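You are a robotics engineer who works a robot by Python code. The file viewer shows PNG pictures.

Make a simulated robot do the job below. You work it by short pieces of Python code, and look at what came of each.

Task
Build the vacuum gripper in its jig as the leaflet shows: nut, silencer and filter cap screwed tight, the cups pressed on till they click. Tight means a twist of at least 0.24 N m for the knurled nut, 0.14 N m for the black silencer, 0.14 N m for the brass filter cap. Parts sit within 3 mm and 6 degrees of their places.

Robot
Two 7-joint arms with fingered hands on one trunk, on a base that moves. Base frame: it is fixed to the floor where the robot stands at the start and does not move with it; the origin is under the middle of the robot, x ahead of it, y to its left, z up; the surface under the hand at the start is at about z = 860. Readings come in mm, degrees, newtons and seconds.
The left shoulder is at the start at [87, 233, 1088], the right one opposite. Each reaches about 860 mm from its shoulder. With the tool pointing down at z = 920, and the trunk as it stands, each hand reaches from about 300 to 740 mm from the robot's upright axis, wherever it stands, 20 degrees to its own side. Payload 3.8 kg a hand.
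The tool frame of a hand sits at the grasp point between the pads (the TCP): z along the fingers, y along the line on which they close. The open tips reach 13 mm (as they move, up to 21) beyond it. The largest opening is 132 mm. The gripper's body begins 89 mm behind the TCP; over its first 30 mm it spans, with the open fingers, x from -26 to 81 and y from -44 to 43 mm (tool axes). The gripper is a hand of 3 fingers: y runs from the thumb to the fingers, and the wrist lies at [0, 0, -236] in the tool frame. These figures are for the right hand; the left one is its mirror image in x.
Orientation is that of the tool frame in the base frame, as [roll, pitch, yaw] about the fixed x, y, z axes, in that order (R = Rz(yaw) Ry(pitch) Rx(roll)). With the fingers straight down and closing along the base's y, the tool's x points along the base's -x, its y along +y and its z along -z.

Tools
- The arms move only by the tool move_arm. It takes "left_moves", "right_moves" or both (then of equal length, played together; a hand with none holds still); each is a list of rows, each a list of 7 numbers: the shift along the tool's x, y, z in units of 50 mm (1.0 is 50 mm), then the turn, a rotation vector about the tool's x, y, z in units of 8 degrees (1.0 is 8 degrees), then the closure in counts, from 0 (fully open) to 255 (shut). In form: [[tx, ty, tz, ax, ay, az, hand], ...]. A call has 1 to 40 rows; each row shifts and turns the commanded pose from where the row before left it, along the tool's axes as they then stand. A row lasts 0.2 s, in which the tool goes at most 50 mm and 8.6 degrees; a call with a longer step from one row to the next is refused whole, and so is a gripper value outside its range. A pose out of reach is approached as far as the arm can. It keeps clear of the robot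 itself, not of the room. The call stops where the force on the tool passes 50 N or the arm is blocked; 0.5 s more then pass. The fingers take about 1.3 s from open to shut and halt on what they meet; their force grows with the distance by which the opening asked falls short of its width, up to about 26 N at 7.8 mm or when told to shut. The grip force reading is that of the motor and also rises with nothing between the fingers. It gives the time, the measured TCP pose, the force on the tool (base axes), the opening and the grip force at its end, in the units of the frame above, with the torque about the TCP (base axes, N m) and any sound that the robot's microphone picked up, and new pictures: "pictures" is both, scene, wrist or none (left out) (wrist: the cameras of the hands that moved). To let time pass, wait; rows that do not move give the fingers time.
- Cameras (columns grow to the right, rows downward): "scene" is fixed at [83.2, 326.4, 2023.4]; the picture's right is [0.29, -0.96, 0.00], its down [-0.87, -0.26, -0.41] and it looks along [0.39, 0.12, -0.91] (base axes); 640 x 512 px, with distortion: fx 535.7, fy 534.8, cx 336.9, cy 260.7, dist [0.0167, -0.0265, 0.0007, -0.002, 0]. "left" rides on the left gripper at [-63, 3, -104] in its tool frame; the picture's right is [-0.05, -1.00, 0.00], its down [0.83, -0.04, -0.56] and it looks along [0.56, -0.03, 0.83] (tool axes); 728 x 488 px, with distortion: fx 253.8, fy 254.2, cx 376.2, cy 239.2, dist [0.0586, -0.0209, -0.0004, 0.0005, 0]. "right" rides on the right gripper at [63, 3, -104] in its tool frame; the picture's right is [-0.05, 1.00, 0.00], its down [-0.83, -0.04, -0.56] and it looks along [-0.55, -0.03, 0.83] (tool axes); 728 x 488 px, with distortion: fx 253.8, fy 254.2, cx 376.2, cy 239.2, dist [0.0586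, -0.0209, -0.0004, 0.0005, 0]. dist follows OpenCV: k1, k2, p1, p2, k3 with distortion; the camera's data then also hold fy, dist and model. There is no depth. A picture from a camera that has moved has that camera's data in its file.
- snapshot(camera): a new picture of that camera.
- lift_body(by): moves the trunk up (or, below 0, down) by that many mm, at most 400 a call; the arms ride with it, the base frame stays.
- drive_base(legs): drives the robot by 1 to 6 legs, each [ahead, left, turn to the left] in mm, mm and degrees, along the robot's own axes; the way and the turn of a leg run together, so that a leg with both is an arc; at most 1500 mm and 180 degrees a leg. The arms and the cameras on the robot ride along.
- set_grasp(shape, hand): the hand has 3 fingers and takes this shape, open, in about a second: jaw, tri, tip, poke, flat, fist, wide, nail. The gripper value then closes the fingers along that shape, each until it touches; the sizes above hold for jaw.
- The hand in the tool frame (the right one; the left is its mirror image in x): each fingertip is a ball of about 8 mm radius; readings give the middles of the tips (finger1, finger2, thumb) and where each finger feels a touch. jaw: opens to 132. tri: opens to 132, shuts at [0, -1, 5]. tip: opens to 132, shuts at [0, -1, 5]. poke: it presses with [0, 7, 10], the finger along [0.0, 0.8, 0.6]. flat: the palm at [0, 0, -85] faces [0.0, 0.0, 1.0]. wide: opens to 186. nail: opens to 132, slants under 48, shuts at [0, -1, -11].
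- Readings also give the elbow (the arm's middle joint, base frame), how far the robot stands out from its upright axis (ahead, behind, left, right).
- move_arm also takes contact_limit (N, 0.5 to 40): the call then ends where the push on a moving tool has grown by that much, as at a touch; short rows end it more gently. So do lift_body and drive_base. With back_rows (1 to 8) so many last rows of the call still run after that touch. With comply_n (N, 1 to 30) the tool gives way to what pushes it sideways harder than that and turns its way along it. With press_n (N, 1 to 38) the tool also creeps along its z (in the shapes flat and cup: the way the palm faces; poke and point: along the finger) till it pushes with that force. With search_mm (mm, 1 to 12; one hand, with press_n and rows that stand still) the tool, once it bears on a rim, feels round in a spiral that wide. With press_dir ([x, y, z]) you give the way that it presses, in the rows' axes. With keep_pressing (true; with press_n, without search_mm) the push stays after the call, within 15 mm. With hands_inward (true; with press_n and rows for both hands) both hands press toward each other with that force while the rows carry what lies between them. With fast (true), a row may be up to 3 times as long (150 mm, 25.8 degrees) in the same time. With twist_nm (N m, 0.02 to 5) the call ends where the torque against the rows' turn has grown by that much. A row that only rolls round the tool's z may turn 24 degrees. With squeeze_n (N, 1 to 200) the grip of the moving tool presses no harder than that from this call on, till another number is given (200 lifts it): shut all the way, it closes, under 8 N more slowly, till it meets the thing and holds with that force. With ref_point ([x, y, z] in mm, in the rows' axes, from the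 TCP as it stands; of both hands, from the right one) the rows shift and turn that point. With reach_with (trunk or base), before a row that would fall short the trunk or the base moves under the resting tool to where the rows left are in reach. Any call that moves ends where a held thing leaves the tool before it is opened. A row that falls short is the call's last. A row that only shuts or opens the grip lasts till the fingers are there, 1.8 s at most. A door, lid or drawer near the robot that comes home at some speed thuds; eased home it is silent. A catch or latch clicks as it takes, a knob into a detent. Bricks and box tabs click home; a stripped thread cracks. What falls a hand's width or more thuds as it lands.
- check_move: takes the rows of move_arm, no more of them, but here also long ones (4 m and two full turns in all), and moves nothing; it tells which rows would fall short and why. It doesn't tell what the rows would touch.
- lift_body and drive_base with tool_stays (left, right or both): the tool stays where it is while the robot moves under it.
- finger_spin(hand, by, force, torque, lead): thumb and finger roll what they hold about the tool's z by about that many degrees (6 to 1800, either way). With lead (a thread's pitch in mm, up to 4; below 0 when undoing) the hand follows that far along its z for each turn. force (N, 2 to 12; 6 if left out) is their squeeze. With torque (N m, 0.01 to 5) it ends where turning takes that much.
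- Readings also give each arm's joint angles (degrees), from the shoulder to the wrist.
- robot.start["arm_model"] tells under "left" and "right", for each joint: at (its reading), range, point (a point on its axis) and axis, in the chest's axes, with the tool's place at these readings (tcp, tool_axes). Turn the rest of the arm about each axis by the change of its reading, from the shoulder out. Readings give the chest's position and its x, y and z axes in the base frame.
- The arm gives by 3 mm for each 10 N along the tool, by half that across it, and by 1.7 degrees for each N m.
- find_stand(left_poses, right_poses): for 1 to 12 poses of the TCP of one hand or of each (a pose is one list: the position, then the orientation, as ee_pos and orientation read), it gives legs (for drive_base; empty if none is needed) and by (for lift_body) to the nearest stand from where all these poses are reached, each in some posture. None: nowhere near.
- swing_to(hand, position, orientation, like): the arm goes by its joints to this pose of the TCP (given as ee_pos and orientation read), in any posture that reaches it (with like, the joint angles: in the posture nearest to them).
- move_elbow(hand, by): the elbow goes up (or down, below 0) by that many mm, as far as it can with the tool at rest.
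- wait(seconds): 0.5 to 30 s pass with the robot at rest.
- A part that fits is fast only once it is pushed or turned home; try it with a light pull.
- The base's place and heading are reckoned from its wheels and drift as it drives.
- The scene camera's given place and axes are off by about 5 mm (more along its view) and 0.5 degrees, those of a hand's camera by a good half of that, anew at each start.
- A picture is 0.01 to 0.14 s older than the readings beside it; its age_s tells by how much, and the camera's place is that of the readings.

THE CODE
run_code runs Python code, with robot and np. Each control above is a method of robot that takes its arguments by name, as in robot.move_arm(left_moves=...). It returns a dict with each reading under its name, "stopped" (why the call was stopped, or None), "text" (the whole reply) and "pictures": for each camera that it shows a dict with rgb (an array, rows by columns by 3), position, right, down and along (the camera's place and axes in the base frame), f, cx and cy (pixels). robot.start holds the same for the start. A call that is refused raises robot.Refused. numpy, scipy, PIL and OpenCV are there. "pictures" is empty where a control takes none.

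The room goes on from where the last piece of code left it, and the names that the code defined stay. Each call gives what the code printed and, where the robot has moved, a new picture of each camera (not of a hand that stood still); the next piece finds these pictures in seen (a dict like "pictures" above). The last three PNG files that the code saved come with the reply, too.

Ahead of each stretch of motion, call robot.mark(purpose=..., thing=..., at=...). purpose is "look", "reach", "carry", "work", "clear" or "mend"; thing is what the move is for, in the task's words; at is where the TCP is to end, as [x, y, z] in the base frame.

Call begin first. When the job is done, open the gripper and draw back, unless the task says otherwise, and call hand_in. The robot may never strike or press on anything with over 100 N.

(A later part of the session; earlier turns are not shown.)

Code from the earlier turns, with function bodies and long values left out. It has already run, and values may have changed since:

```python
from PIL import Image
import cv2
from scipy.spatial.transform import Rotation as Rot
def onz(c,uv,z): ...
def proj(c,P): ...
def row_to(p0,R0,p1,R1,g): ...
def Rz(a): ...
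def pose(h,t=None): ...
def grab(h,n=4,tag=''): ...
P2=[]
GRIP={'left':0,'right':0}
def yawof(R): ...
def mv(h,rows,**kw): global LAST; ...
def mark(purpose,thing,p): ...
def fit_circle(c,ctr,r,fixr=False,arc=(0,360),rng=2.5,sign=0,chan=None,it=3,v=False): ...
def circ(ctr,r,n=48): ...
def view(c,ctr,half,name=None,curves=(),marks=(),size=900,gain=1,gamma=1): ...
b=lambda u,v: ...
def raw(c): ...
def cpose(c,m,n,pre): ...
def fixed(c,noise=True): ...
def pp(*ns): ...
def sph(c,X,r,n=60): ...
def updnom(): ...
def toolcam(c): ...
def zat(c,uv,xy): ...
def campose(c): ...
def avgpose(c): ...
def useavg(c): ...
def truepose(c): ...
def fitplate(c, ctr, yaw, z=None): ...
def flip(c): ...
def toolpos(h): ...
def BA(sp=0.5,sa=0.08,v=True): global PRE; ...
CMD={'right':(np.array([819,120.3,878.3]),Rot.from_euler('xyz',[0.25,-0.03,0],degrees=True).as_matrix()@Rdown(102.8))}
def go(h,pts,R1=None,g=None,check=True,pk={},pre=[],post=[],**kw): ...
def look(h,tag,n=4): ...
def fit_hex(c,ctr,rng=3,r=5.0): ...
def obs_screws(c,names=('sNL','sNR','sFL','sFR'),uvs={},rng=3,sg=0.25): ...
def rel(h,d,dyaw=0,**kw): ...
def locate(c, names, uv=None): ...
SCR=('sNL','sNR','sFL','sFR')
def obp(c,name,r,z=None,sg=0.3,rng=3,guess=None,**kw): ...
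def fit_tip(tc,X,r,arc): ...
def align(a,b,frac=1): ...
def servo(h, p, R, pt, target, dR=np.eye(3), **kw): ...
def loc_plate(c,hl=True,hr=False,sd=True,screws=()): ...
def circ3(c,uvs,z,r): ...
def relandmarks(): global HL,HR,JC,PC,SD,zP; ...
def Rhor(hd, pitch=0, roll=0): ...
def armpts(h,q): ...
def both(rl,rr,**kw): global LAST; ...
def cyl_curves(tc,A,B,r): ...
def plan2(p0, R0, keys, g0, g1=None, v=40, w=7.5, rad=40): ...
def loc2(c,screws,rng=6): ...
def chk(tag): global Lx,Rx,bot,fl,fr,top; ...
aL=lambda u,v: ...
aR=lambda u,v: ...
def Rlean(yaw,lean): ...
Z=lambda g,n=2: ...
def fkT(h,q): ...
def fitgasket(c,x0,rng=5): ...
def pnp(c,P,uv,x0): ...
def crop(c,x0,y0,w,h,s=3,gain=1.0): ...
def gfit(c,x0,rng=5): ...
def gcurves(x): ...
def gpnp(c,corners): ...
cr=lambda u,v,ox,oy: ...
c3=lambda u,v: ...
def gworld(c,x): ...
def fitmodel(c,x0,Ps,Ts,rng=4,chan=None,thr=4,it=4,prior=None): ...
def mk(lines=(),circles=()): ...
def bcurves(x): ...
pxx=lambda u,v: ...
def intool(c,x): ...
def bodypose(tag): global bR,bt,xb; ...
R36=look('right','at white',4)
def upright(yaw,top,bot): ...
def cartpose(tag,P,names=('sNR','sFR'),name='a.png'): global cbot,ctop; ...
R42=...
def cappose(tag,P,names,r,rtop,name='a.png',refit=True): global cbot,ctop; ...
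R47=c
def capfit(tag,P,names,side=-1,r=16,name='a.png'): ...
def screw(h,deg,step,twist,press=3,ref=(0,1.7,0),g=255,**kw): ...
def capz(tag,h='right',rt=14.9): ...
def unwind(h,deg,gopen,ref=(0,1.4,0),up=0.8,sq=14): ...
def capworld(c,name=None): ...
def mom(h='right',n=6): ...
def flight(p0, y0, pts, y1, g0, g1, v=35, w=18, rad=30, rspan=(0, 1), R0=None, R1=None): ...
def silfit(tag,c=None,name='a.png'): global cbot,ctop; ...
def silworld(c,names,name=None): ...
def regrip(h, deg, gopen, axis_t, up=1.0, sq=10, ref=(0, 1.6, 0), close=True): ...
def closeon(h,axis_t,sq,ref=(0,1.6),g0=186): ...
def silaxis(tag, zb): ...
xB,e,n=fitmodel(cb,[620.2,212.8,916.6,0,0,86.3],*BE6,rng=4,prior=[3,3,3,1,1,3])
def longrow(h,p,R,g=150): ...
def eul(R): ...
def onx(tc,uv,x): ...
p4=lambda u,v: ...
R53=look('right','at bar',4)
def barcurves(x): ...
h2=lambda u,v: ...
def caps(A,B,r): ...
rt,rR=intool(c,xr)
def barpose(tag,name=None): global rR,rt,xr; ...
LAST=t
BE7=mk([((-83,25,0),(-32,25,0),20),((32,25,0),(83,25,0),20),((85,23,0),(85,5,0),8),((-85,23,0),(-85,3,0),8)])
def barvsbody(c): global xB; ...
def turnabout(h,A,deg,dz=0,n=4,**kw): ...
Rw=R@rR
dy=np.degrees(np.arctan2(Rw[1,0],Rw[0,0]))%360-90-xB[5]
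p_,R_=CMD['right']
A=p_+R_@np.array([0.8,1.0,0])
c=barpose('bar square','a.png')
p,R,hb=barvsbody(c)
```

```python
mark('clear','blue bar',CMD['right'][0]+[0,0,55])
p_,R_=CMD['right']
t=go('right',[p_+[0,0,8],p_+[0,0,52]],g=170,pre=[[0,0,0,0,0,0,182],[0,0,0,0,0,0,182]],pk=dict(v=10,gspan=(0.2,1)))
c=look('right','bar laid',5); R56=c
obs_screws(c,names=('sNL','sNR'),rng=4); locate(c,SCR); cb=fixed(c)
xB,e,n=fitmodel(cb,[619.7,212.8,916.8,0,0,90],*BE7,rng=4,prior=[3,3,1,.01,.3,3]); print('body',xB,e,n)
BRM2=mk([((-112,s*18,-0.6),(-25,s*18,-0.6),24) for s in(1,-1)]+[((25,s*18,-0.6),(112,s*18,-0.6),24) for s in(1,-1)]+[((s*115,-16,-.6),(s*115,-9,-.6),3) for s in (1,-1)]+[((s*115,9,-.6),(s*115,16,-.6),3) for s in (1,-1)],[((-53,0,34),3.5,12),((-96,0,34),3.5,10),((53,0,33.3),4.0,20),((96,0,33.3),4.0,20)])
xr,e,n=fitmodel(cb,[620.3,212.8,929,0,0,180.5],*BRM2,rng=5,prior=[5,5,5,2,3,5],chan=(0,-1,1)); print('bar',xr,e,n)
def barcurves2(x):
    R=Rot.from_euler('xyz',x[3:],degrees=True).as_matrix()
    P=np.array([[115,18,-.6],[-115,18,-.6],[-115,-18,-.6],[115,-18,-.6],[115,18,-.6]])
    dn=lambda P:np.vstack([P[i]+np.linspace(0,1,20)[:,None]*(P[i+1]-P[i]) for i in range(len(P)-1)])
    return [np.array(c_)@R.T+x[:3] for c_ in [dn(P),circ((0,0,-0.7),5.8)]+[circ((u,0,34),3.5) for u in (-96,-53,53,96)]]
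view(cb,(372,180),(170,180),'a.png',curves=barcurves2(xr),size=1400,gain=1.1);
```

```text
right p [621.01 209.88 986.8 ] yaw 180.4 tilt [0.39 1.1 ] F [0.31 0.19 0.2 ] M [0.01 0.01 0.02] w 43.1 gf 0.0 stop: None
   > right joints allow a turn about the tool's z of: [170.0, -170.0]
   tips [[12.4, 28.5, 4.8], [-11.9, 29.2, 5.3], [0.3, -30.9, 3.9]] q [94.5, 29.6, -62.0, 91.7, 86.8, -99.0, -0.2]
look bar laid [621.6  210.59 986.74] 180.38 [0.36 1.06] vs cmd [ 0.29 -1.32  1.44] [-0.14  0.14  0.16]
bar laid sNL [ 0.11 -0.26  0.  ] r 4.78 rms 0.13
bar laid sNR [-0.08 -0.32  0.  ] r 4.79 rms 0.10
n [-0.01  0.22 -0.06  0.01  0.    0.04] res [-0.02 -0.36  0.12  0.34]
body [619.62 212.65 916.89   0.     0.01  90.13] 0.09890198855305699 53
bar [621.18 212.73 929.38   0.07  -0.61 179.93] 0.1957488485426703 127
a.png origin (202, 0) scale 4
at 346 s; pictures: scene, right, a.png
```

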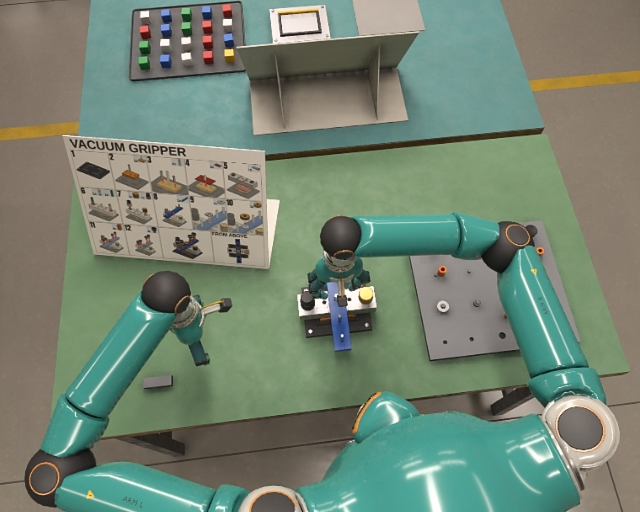

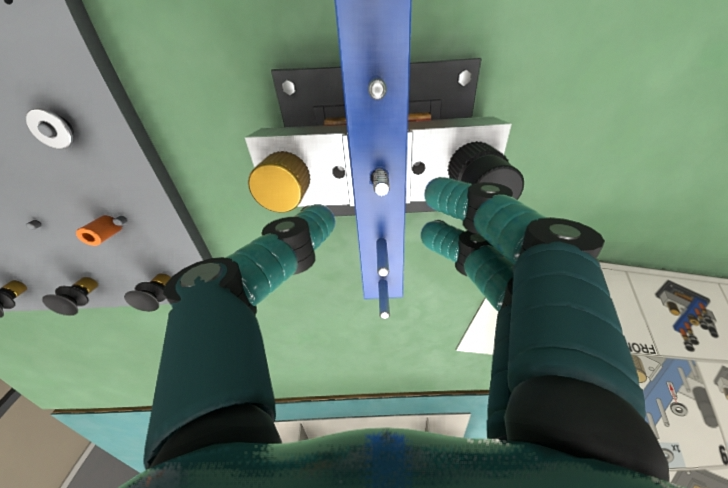

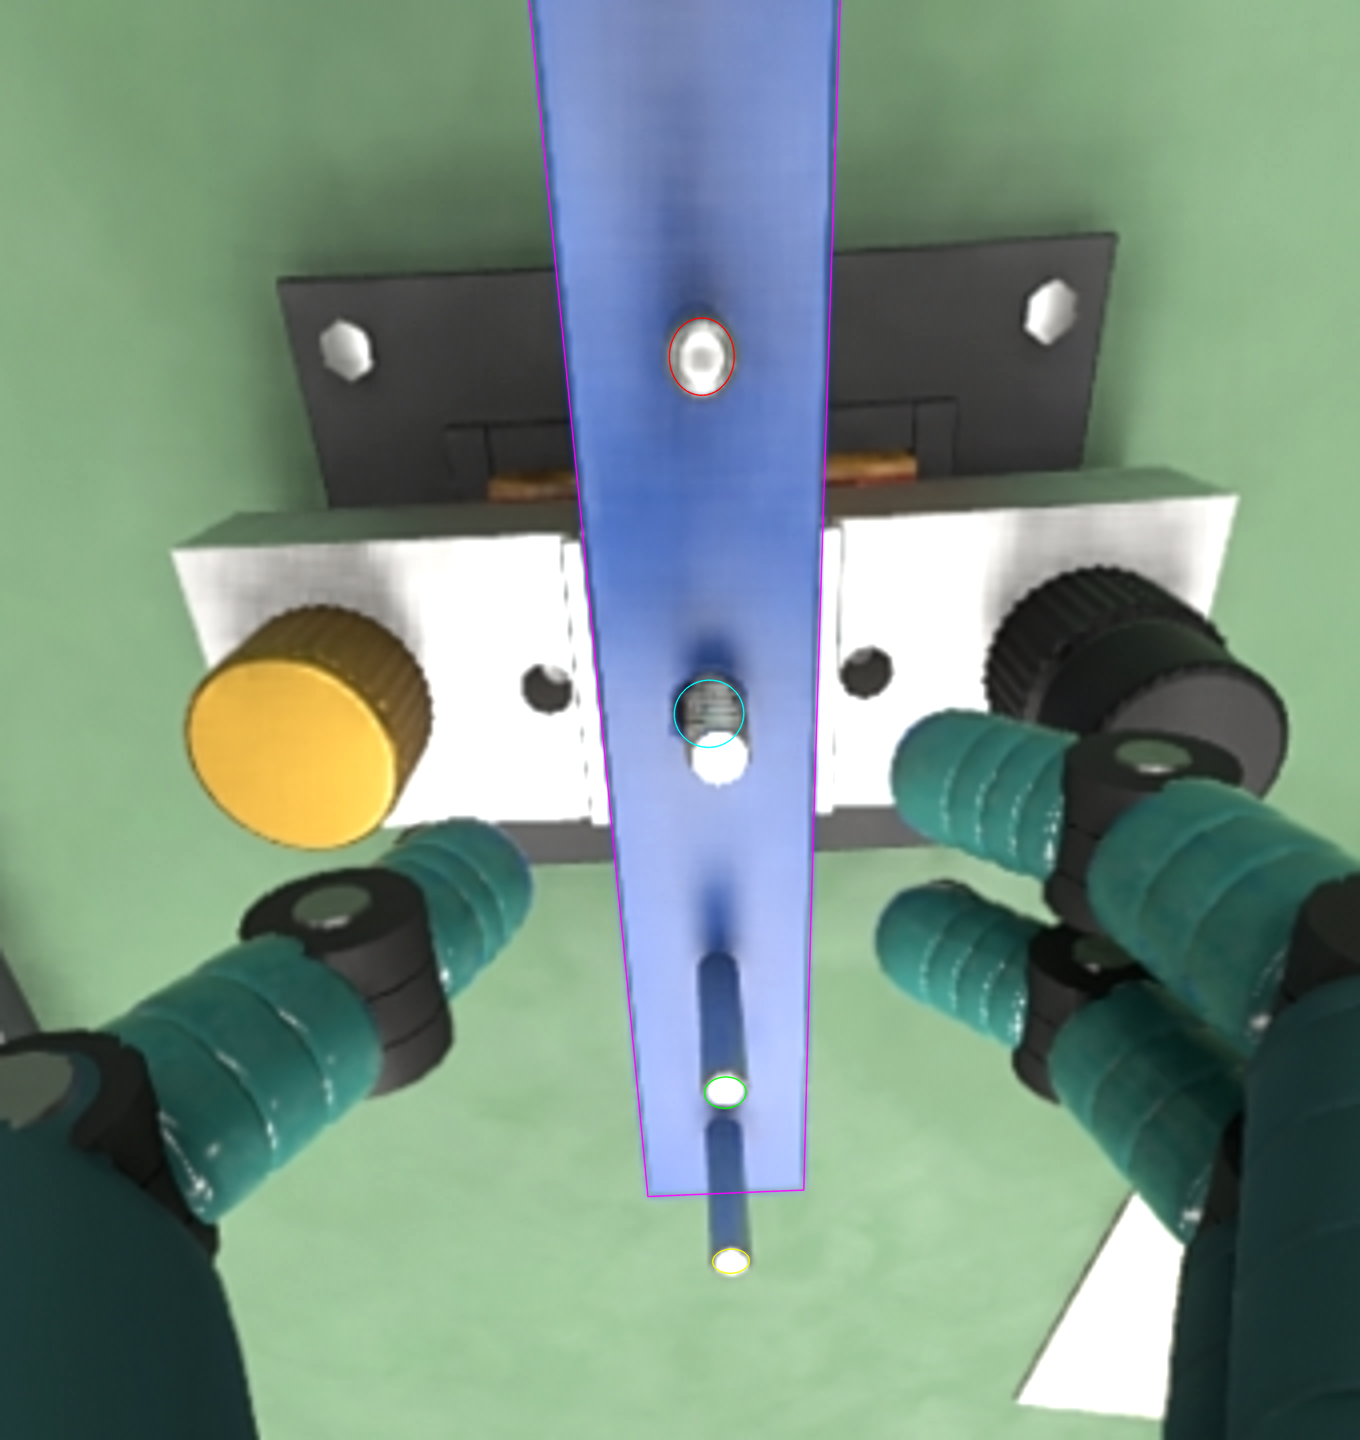

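```python
BAR=xr.copy()
ims=[]
for cc in (R56,R47,R53 if False else [c_ for c_ in P2 if c_['tag']=='silencer gripped'][0],[c_ for c_ in P2 if c_['tag']=='cap 180'][0]):
    f=fixed(cc); r_=fit_circle(f,[591,-26,885],14,rng=3); print(cc['tag'],r_,f['position'])
    ims.append(cv2.resize(view(f,[591,-26,883],(36,36),size=720,gain=1.0,curves=[circ(r_[0],r_[1])]),(600,600)))
f=fixed(R42); r_=fit_circle(f,[586.5,-243,889.5],16,rng=3,arc=(60,300)); print(r_)
ims.append(cv2.resize(view(f,[586.5,-243,885],(50,50),size=720,gain=1.0,curves=[circ(r_[0],r_[1])]),(600,600)))
f=fixed(R36); r_=fit_circle(f,[586.5,-243,889.5],16,rng=3); print(r_)
ims.append(cv2.resize(view(f,[586.5,-243,885],(50,50),size=720,gain=1.0),(600,600)))
Image.fromarray(np.vstack([np.hstack(ims[:3]),np.hstack(ims[3:])])).save('a.png')
```

```text
bar laid (array([590.94, -25.94, 885.  ]), np.float64(13.658964137221142), np.float64(0.3545873106342412)) [ 560.12  210.55 1092.5 ]
cap over port (array([590.36, -26.49, 885.  ]), np.float64(13.51232867034695), np.float64(0.24046756026082478)) [ 673.64  123.84 1059.27]
silencer gripped (array([589.35, -25.67, 885.  ]), np.float64(14.048048358285971), np.float64(0.3418160186260349)) [ 691.51 -143.85 1003.16]
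cap 180 (array([586.95, -25.46, 885.  ]), np.float64(13.813019065356064), np.float64(0.34773791212940086)) [ 563.5   174.78 1048.25]
(array([ 587.48, -243.16,  889.5 ]), np.float64(16.624583402535105), np.float64(0.2907370452737448))
(array([ 586.56, -242.31,  889.5 ]), np.float64(16.683238891447044), np.float64(0.33936065734098325))
at 346 s; pictures: a.png
```

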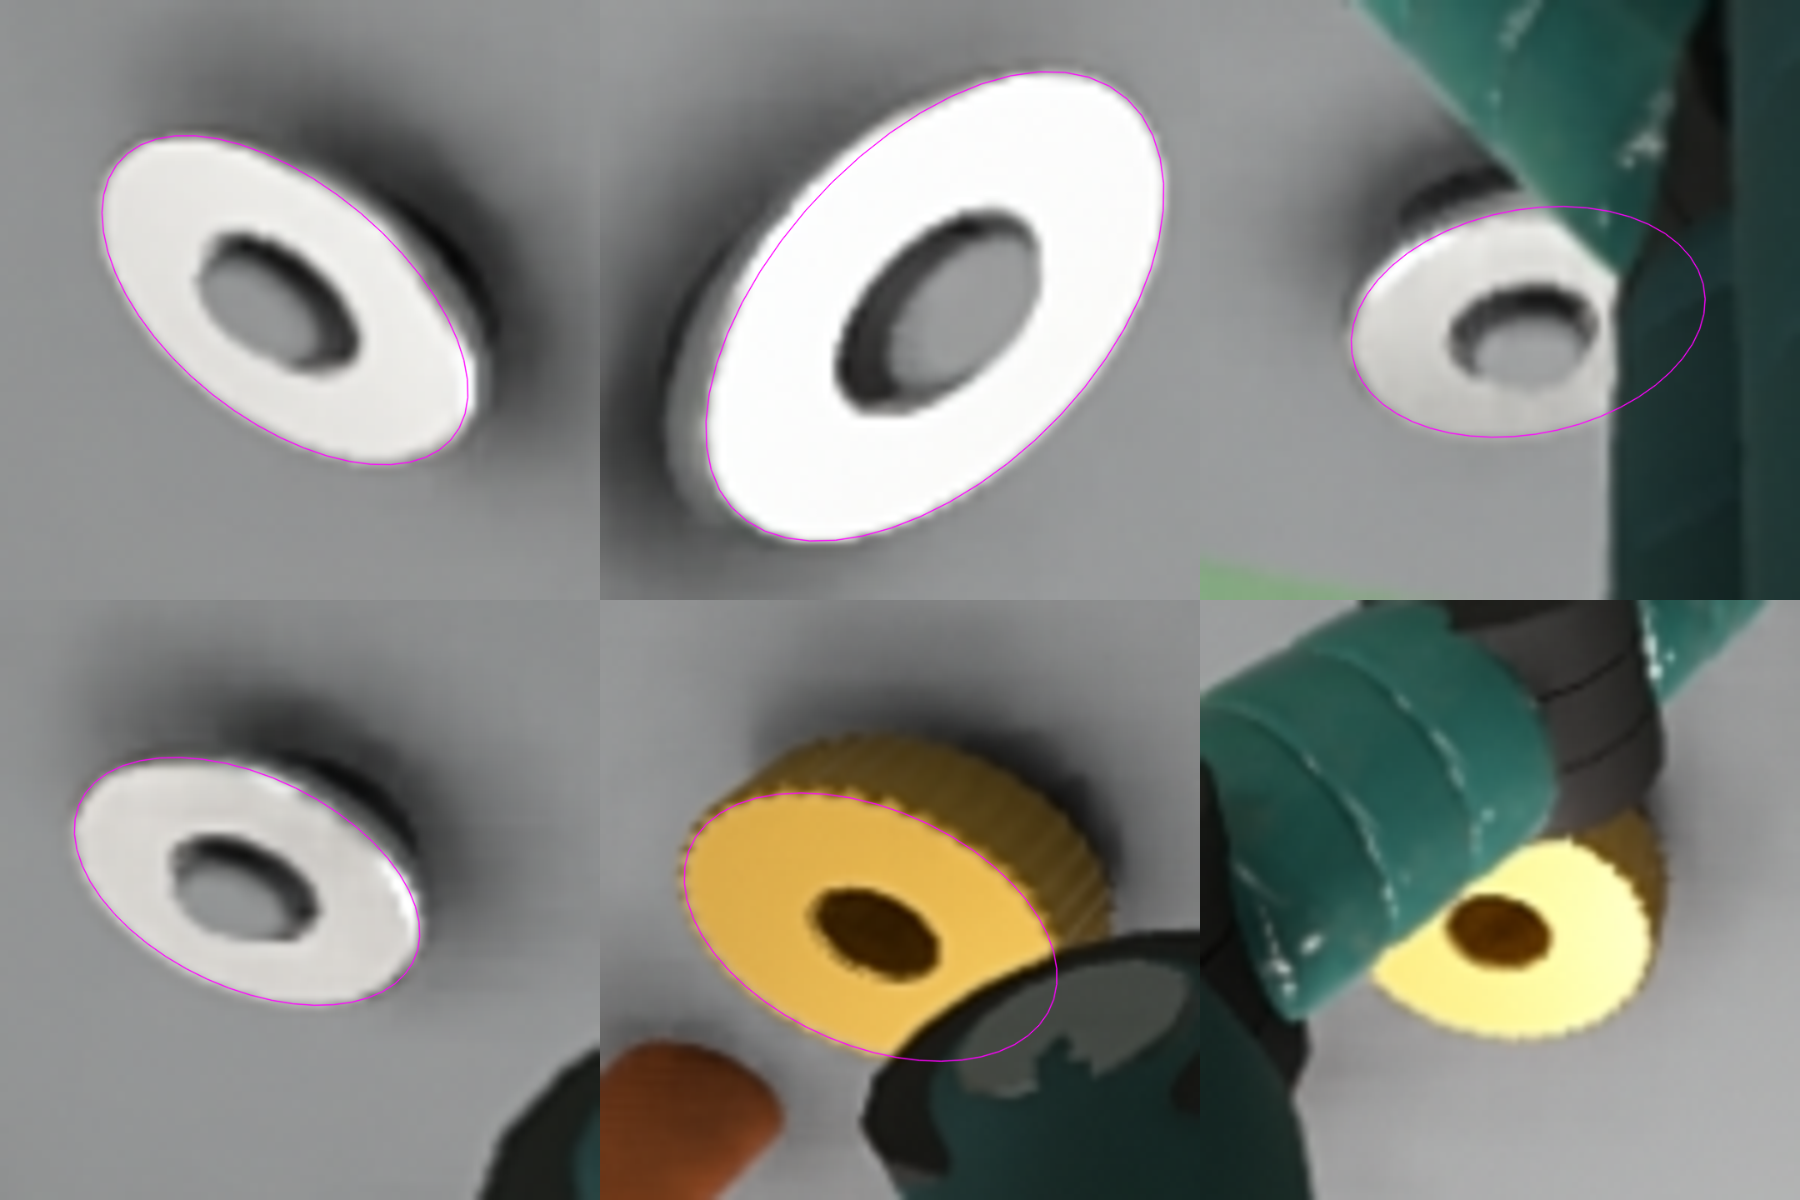

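```python
cs=grab('scene',3,'s9'); Image.fromarray(cs['rgb']).resize((1280,1024),Image.BICUBIC).save('a.png')
cr=look('right','r9',3); Image.fromarray(cr['rgb']).resize((1456,976),Image.BICUBIC).save('b.png')
cl=look('left','l9',3); Image.fromarray(cl['rgb']).resize((1456,976),Image.BICUBIC).save('c.png')
print(LAST['text'])
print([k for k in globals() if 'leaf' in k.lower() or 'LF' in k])
print([(i,c['tag'],c['cam']) for i,c in enumerate(P2)])
```

```text
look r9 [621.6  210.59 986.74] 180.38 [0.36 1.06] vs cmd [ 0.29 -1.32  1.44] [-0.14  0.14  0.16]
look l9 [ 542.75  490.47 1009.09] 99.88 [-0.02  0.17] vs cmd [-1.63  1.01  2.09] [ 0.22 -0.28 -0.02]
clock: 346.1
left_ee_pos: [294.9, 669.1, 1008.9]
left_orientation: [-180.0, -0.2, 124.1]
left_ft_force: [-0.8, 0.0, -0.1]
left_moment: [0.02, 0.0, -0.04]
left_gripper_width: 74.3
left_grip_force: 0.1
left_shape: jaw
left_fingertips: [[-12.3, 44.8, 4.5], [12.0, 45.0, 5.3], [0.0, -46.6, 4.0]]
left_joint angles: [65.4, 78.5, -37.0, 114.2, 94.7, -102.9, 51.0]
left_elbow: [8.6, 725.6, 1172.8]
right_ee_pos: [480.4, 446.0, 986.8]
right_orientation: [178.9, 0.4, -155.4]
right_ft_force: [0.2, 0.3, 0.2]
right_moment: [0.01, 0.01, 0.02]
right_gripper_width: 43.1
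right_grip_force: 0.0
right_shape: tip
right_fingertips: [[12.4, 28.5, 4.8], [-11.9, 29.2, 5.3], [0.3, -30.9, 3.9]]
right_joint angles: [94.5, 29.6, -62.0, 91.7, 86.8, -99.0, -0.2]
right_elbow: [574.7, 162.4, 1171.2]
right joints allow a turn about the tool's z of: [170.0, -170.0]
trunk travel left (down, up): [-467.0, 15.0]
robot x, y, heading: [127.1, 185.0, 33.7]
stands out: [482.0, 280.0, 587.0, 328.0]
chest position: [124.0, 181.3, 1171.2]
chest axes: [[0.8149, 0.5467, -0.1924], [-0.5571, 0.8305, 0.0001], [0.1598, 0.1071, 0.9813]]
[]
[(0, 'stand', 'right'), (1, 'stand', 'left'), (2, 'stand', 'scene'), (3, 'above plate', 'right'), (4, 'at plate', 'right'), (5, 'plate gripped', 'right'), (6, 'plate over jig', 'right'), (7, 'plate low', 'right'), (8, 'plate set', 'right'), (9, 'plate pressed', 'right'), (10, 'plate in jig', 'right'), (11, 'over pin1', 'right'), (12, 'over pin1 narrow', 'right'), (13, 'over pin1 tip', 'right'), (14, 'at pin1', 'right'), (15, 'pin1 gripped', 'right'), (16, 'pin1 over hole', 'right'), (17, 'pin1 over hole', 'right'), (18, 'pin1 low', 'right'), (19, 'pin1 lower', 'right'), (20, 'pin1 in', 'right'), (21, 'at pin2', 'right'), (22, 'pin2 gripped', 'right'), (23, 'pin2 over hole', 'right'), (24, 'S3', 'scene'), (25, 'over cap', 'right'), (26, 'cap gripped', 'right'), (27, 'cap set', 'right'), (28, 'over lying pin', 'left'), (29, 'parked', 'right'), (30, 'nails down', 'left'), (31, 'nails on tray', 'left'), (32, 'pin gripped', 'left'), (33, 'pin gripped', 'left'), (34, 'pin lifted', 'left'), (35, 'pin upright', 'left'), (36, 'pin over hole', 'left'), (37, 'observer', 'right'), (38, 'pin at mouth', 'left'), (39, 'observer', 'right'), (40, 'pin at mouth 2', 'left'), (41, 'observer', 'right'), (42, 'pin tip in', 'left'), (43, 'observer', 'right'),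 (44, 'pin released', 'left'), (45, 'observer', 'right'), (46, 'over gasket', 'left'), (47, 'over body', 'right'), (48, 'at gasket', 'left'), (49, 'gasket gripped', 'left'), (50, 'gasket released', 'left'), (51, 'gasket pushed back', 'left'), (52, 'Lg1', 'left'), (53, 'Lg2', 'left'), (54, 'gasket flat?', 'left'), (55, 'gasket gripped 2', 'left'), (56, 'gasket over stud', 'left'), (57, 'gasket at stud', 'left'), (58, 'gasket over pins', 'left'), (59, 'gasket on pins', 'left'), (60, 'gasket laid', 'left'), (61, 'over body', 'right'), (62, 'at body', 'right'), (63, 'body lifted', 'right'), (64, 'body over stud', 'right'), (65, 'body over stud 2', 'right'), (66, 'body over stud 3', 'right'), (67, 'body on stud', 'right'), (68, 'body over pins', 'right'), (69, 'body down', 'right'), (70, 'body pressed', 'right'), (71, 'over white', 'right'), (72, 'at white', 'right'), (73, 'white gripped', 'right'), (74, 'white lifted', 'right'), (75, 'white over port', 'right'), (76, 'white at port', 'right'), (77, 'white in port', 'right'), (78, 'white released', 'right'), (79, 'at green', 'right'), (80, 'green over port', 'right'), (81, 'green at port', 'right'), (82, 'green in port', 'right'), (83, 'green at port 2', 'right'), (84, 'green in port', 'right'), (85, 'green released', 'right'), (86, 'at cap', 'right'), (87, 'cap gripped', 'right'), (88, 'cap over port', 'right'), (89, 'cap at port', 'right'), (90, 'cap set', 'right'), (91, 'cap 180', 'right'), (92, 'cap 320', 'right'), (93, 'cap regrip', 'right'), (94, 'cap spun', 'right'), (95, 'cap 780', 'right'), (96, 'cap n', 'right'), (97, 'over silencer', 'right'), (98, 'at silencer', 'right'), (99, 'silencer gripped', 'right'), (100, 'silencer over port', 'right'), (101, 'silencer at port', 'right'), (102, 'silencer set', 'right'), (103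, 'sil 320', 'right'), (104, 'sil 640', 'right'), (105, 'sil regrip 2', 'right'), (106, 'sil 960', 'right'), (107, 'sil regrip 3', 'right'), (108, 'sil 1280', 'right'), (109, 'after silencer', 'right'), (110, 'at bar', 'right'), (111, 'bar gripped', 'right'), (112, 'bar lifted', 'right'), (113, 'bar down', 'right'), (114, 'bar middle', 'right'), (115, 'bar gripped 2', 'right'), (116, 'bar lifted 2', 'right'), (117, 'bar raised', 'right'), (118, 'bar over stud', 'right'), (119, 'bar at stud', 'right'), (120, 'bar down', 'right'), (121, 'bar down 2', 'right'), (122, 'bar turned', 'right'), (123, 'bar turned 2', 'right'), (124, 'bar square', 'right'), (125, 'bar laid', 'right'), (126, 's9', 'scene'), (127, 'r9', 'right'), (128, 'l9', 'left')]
at 346 s; pictures: a.png, b.png, c.png
```

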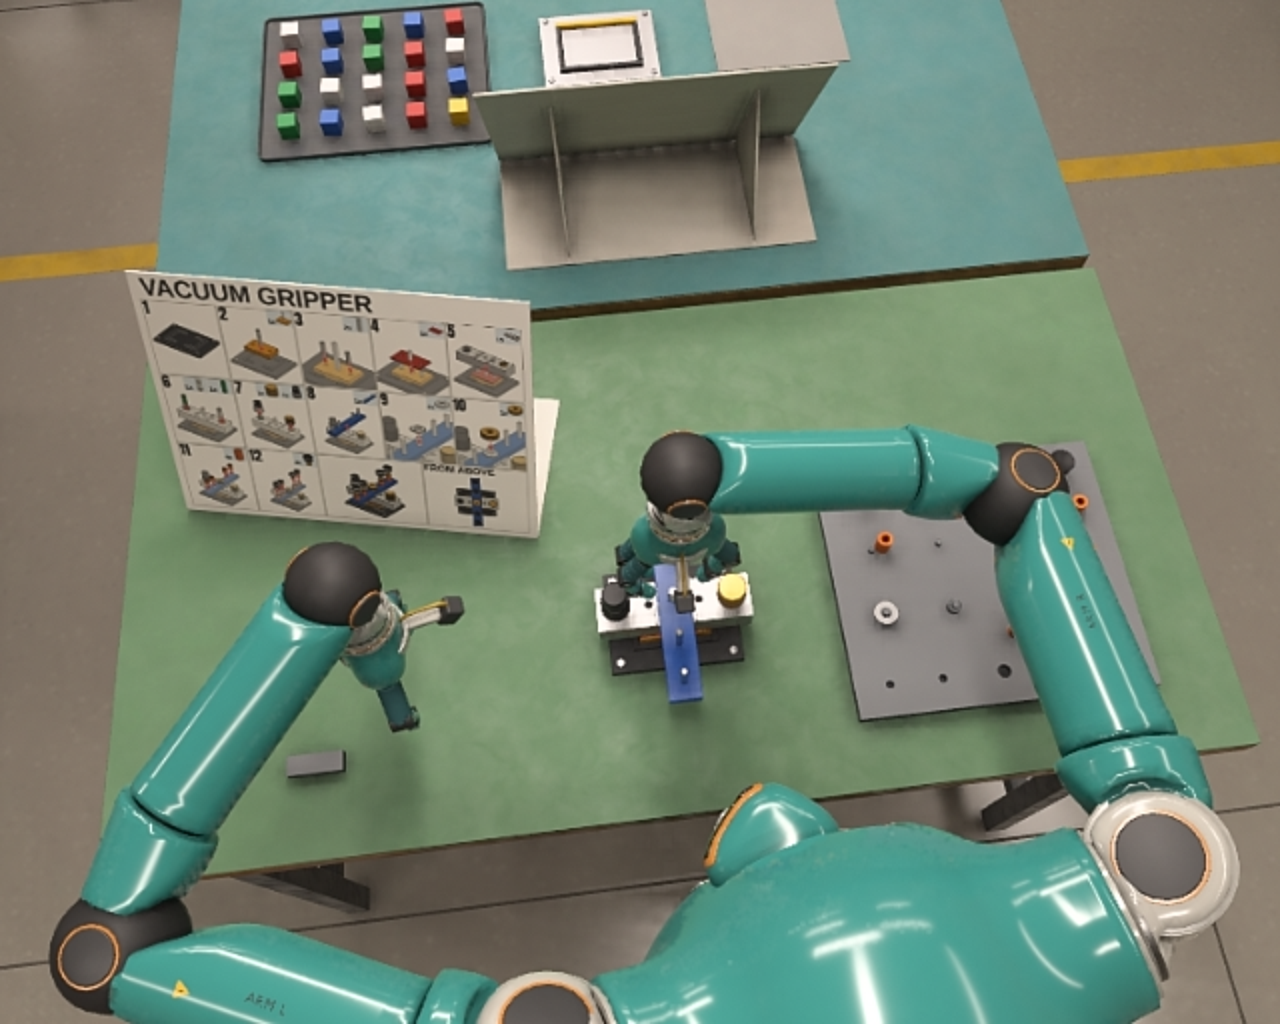

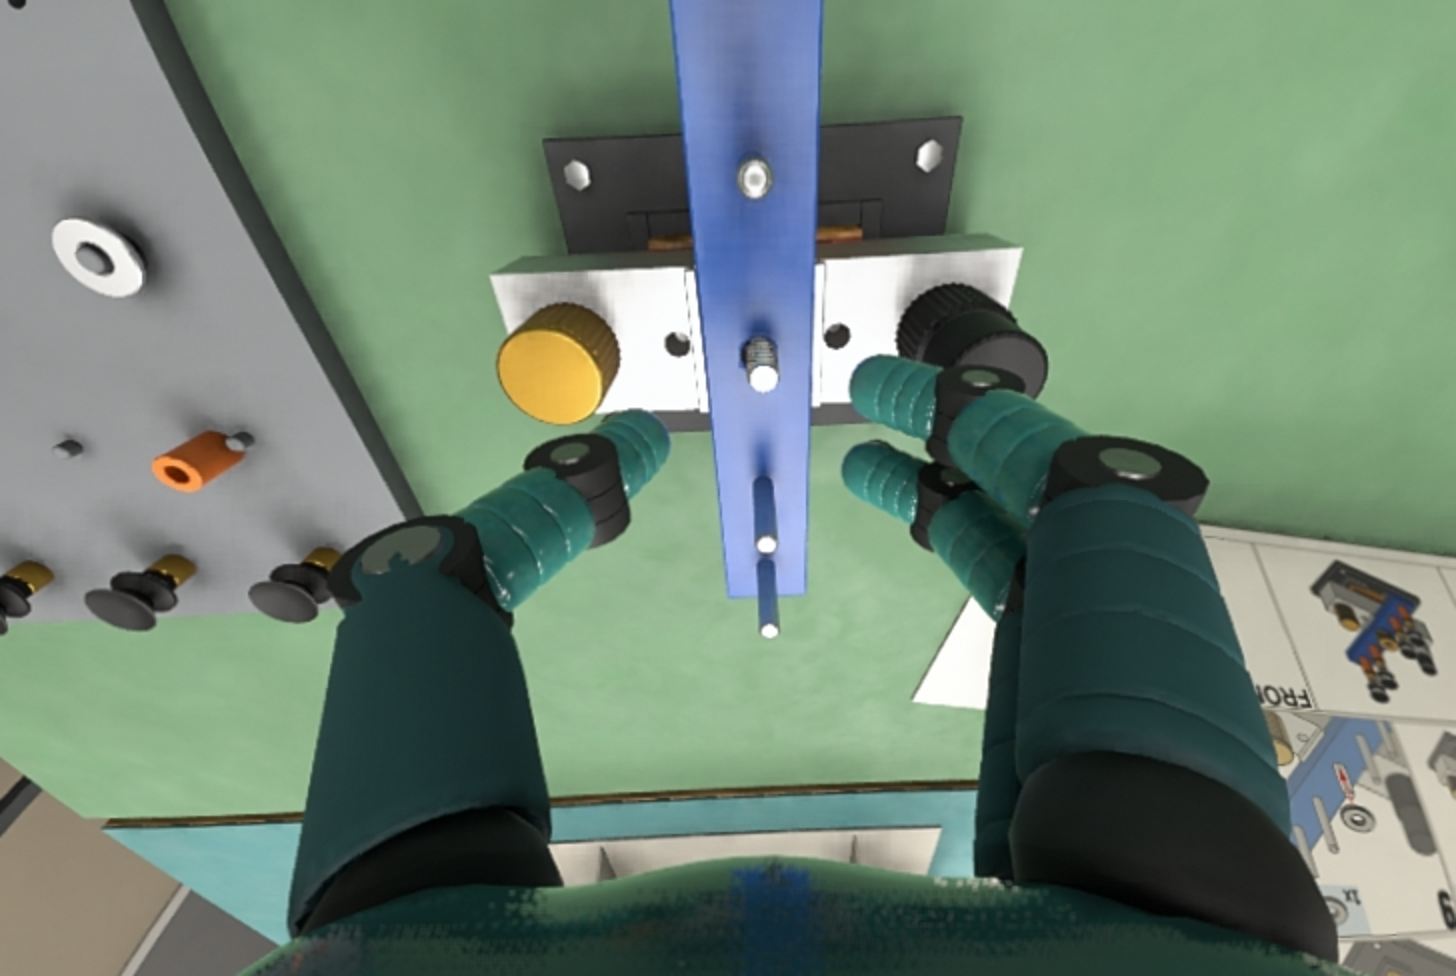

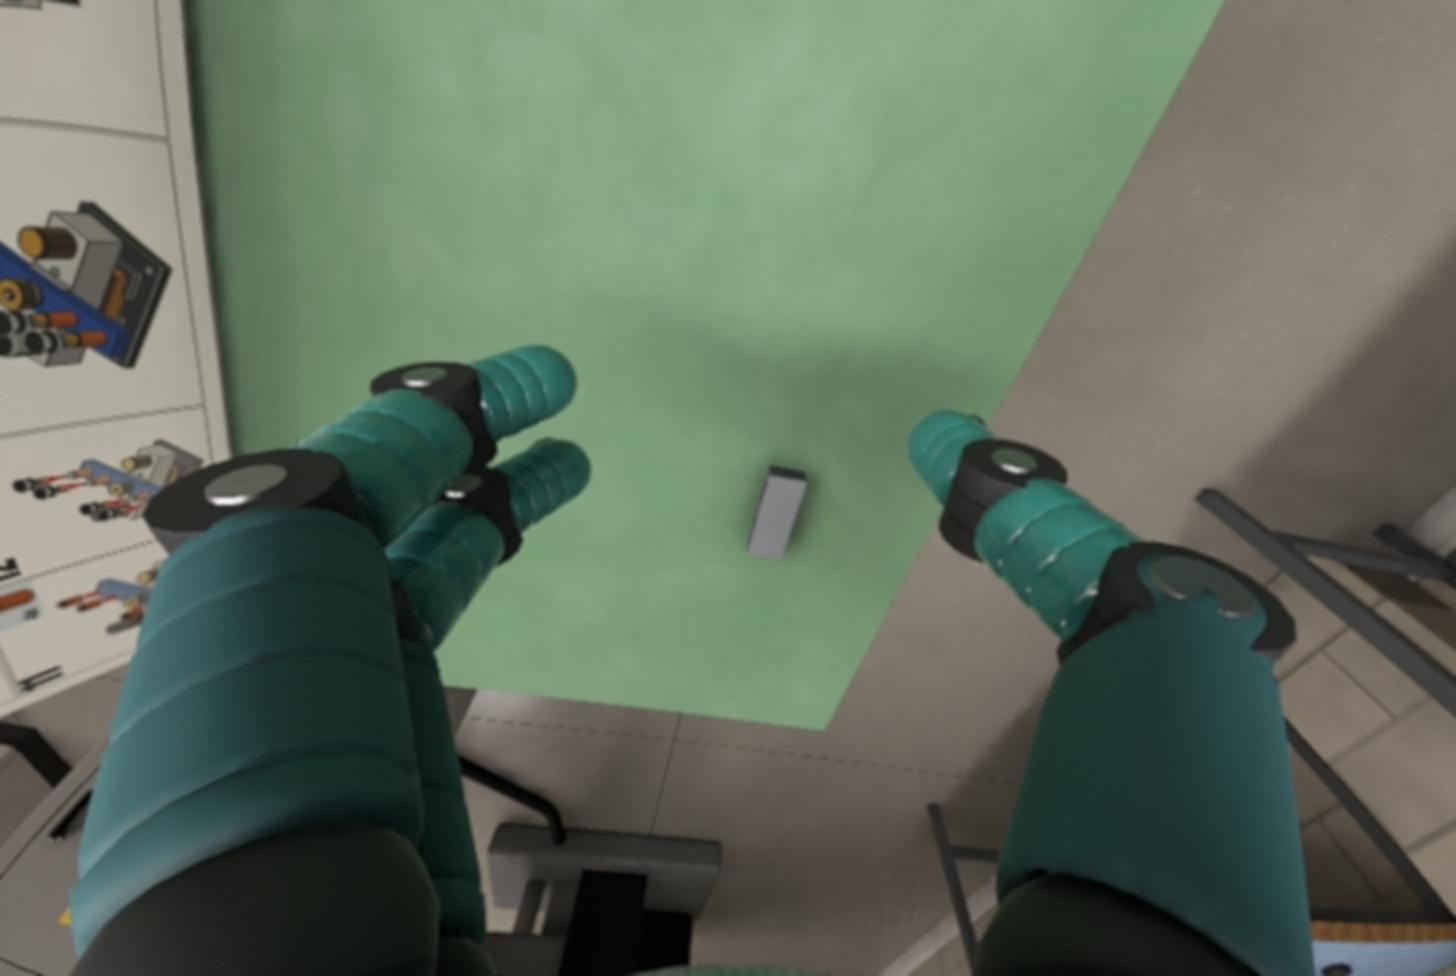

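```python
WA=np.array([590.7,-26.1,885.0])
mark('reach','washer',[590.7,-28.1,889])
t=go('right',[(616,110,990),(590.7,-28.1,950),(590.7,-28.1,906)],180,g=172,pk=dict(v=40,rad=50))
c=look('right','over washer',3)
f=fixed(c)
print(fit_circle(f,WA,13.9,v=True))
view(f,WA,70,'a.png',curves=[circ(WA,13.9)],size=980)
```

```text
right p [592.24 -31.   906.5 ] yaw 180.3 tilt [0.1 0. ] F [-0.31 -0.19 -0.5 ] M [ 0.   -0.02 -0.03] w 43.2 gf 0.1 stop: None
   > right joints allow a turn about the tool's z of: [180.0, -160.0]
   tips [[12.4, 28.5, 4.8], [-11.9, 29.2, 5.3], [0.3, -30.9, 3.9]] q [69.4, 68.6, -57.7, 125.4, 83.6, -90.3, -9.8]
look over washer [593.1  -30.44 906.97] 180.36 [0.14 0.05] vs cmd [ 2.4  -2.34  0.97] [ 0.05 -0.14  0.36]
circle [591.48 -25.67 885.  ] r 13.60 rms 0.12 48
(array([591.48, -25.67, 885.  ]), np.float64(13.595796654024646), np.float64(0.11781996154600069))
a.png origin (316, 128) scale 7
at 348 s; pictures: scene, right, a.png
```

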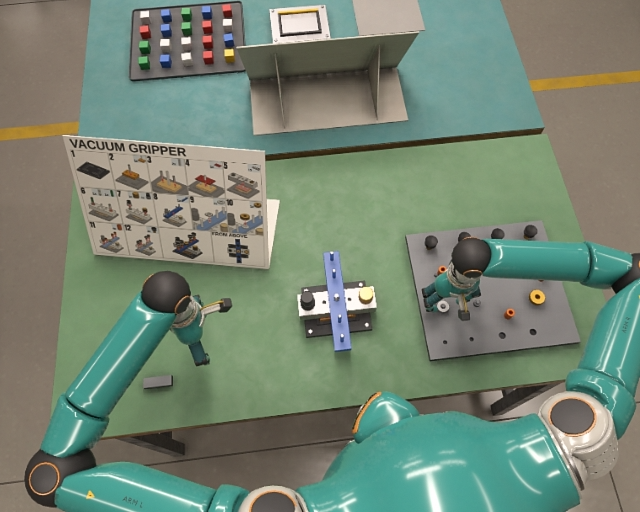

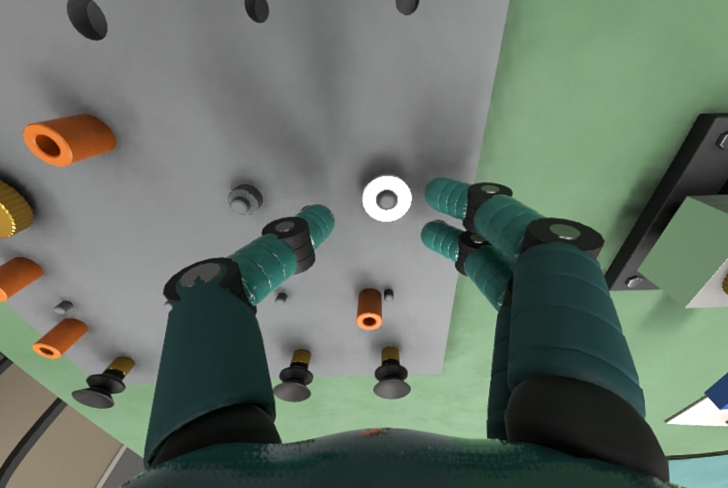

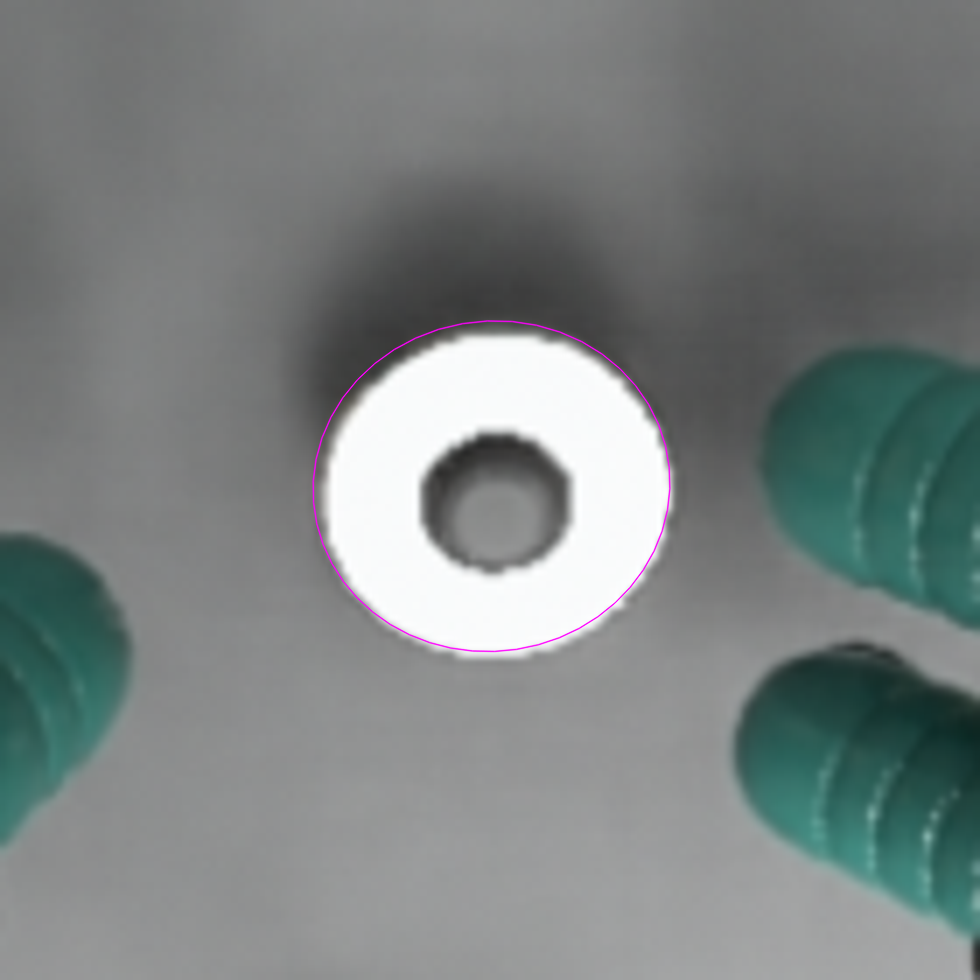

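```python
f9=fixed(cr)
for z in (881,882,883,884,885,886):
    a=fit_circle(f,onz(f,[proj(f,[591.48,-25.67,885])],z),13.6*(1011-z)/126)
    b=fit_circle(f9,onz(f9,[[49.5,129]],z),13.7)
    print(z,a[0],'%.2f %.2f'%a[1:],'|',b[0],'%.2f %.2f'%b[1:])
for i in (71,72,79,86,97,98):
    ff=fixed(P2[i]); print(P2[i]['tag'],proj(ff,WA))
view(f9,[49.5,129],40,'a.png',size=800)
```

```text
881 [593.34 -25.57 881.  ] 14.02 0.12 | [591.42 -30.94 881.  ] 13.93 0.36
882 [592.88 -25.6  882.  ] 13.92 0.12 | [591.27 -29.8  882.  ] 13.87 0.36
883 [592.42 -25.63 883.  ] 13.81 0.12 | [591.12 -28.66 883.  ] 13.80 0.36
884 [591.95 -25.65 884.  ] 13.70 0.12 | [590.98 -27.51 884.  ] 13.74 0.36
885 [591.49 -25.68 885.  ] 13.60 0.12 | [590.82 -26.38 885.  ] 13.66 0.35
886 [591.02 -25.7  886.  ] 13.49 0.12 | [590.68 -25.24 886.  ] 13.60 0.35
over white [527.9  324.07]
at white [552.69 358.29]
at green [482.79 335.33]
at cap [535.88 314.45]
over silencer [454.45 265.22]
at silencer [473.26 314.93]
a.png origin (10, 89) scale 10
at 348 s; pictures: a.png
```

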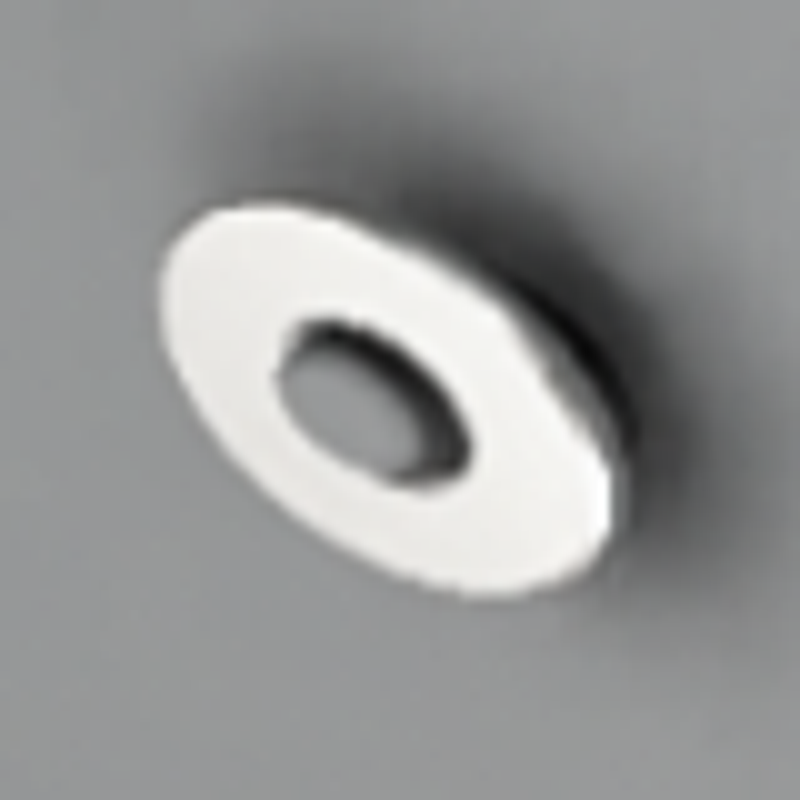

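```python
WA=np.array([591.3,-25.7,885.2])
p,R=truepose(c); print(p,yawof(R))
d=np.array([591.5,-27.7,888.9])-p; d[:2]*=0.75; print(d)
t=rel('right',d,g=188,pk=dict(v=7),contact_limit=4)
c=look('right','at washer',3)
tf=flip(toolcam(c)); p,R=truepose(c); print(p)
zt=WA[2]-p[2]
print(zt, fit_circle(tf,[0,-2,zt],13.55,v=True,rng=4))
view(tf,[0,-2,zt],70,'a.png',curves=[circ([0.2,-2,zt],13.55)],size=980)
```

```text
[593.1  -30.44 906.97] 180.3629641695076
[ -1.2    2.06 -18.07]
right p [590.32 -25.75 891.2 ] yaw 180.3 tilt [0.1 0. ] F [-0.19  0.31  0.2 ] M [0.03 0.03 0.01] w 34.8 gf 0.0 stop: None
   > right joints allow a turn about the tool's z of: [180.0, -160.0]
   tips [[12.2, 24.3, 5.0], [-11.9, 25.1, 4.8], [0.0, -25.8, 4.3]] q [68.0, 67.1, -59.0, 125.3, 81.0, -89.3, -9.0]
look at washer [590.75 -25.58 891.  ] 180.34 [0.12 0.06] vs cmd [1.26 0.46 3.07] [ 0.05 -0.12  0.34]
[590.75 -25.58 891.  ]
circle [-1.18 -0.04 -5.8 ] r 13.61 rms 0.10 48
-5.797543561230668 (array([-1.18, -0.04, -5.8 ]), np.float64(13.607176504572275), np.float64(0.09605791427194418))
a.png origin (312, 147) scale 7
at 349 s; pictures: scene, right, a.png
```

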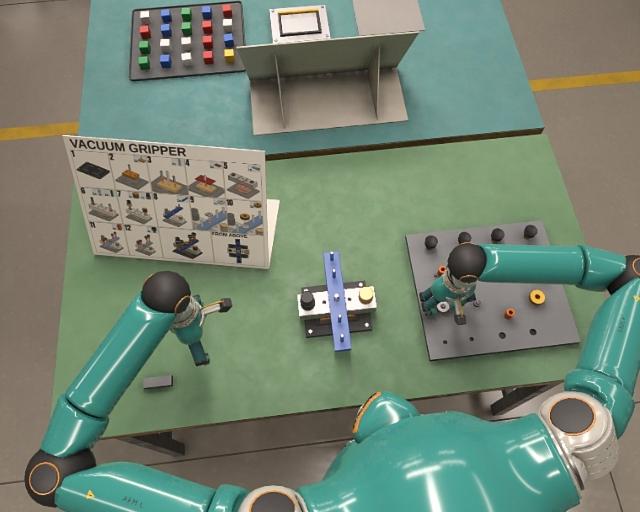

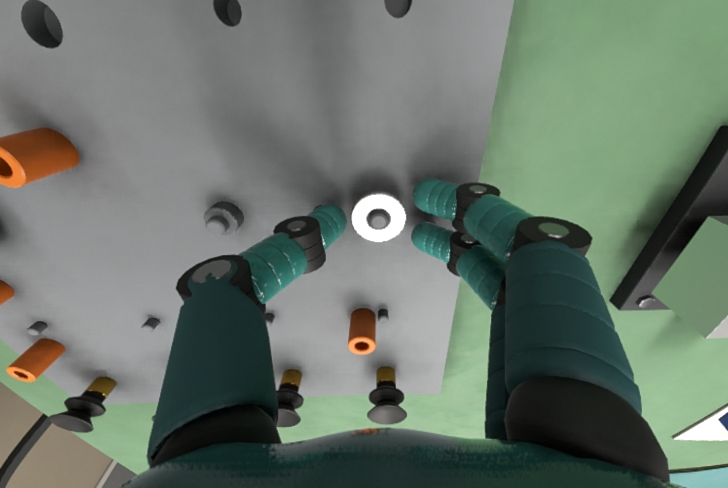

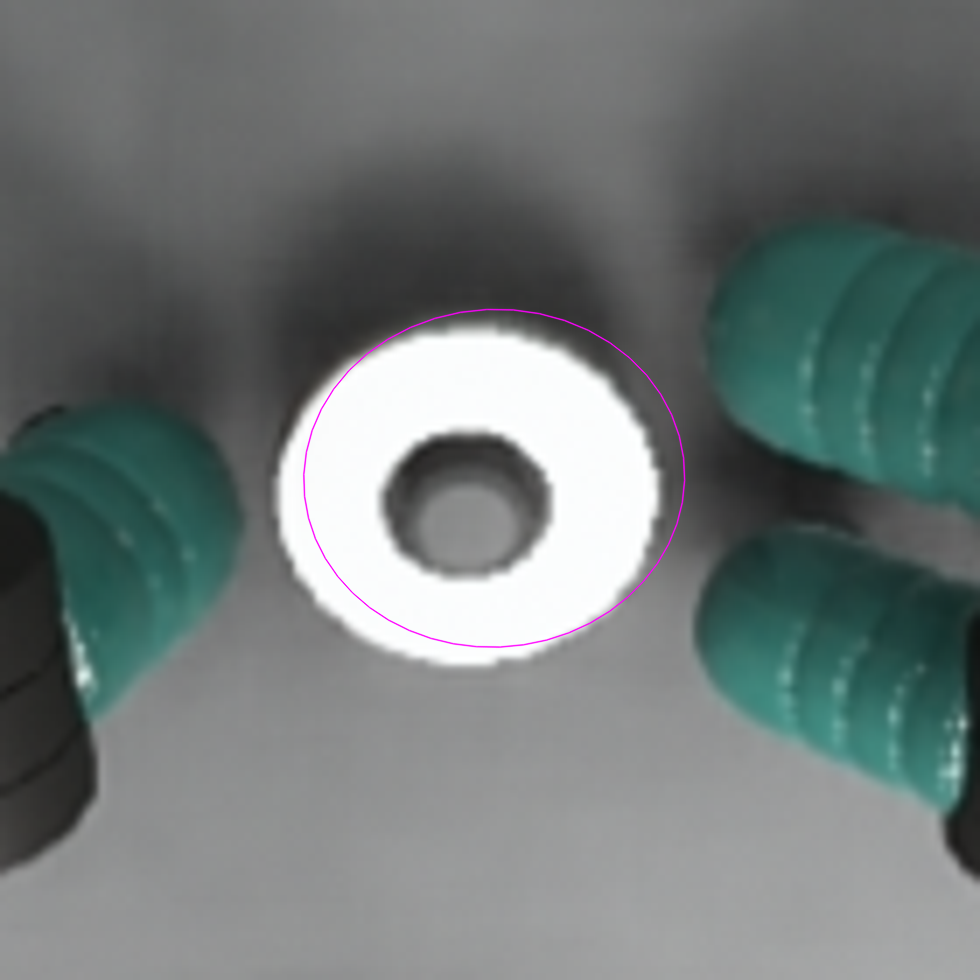

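```python
rows=[[-0.85/50,-1.3/50,1.7/50,0,0,0,194],[0,0,0,0,0,0,200]]+[[0,0,0,0,0,0,g] for g in (208,216,228,255,255,255)]
p0,R0=CMD['right']
t=mv('right',rows,squeeze_n=5); CMD['right']=(p0+R0@np.array([-0.85,-1.3,1.7]),R0)
print([l for l in t['text'].split('\n') if 'touch' in l or 'sound' in l])
c=look('right','washer gripped',3)
tf=flip(toolcam(c)); p,R=truepose(c); print(p)
zt=WA[2]-p[2]
print(zt, fit_circle(tf,[0,-2,zt],13.55,v=True,rng=3))
view(tf,[0,-2,zt],70,'a.png',curves=[circ([0.2,-2,zt],13.55)],size=980)
```

```text
right p [593.67 -26.6  887.8 ] yaw 180.3 tilt [0.2 0. ] F [-0.22 -0.01 -0.5 ] M [-0.01  0.    0.03] w 24.1 gf 3.3 stop: None
   > right_touch: [[8.3, 14.0, 4.5], [-6.5, 13.3, 3.8], [0.8, -12.6, 3.4]]
   > right joints allow a turn about the tool's z of: [180.0, -160.0]
   tips [[12.0, 20.5, 5.0], [-11.6, 19.4, 4.0], [0.2, -18.4, 4.8]] q [67.8, 67.2, -59.0, 124.9, 80.8, -89.1, -9.6]
['right_touch: [[8.3, 14.0, 4.5], [-6.5, 13.3, 3.8], [0.8, -12.6, 3.4]]']
look washer gripped [593.15 -26.08 888.16] 180.35 [0.18 0.03] vs cmd [2.8  1.26 1.94] [ 0.03 -0.18  0.35]
[593.15 -26.08 888.16]
circle [ 1.32 -2.03 -2.96] r 13.40 rms 0.16 48
-2.964270323512892 (array([ 1.32, -2.03, -2.96]), np.float64(13.399804844888228), np.float64(0.15533217867809718))
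a.png origin (312, 149) scale 7
at 352 s; pictures: scene, right, a.png
```

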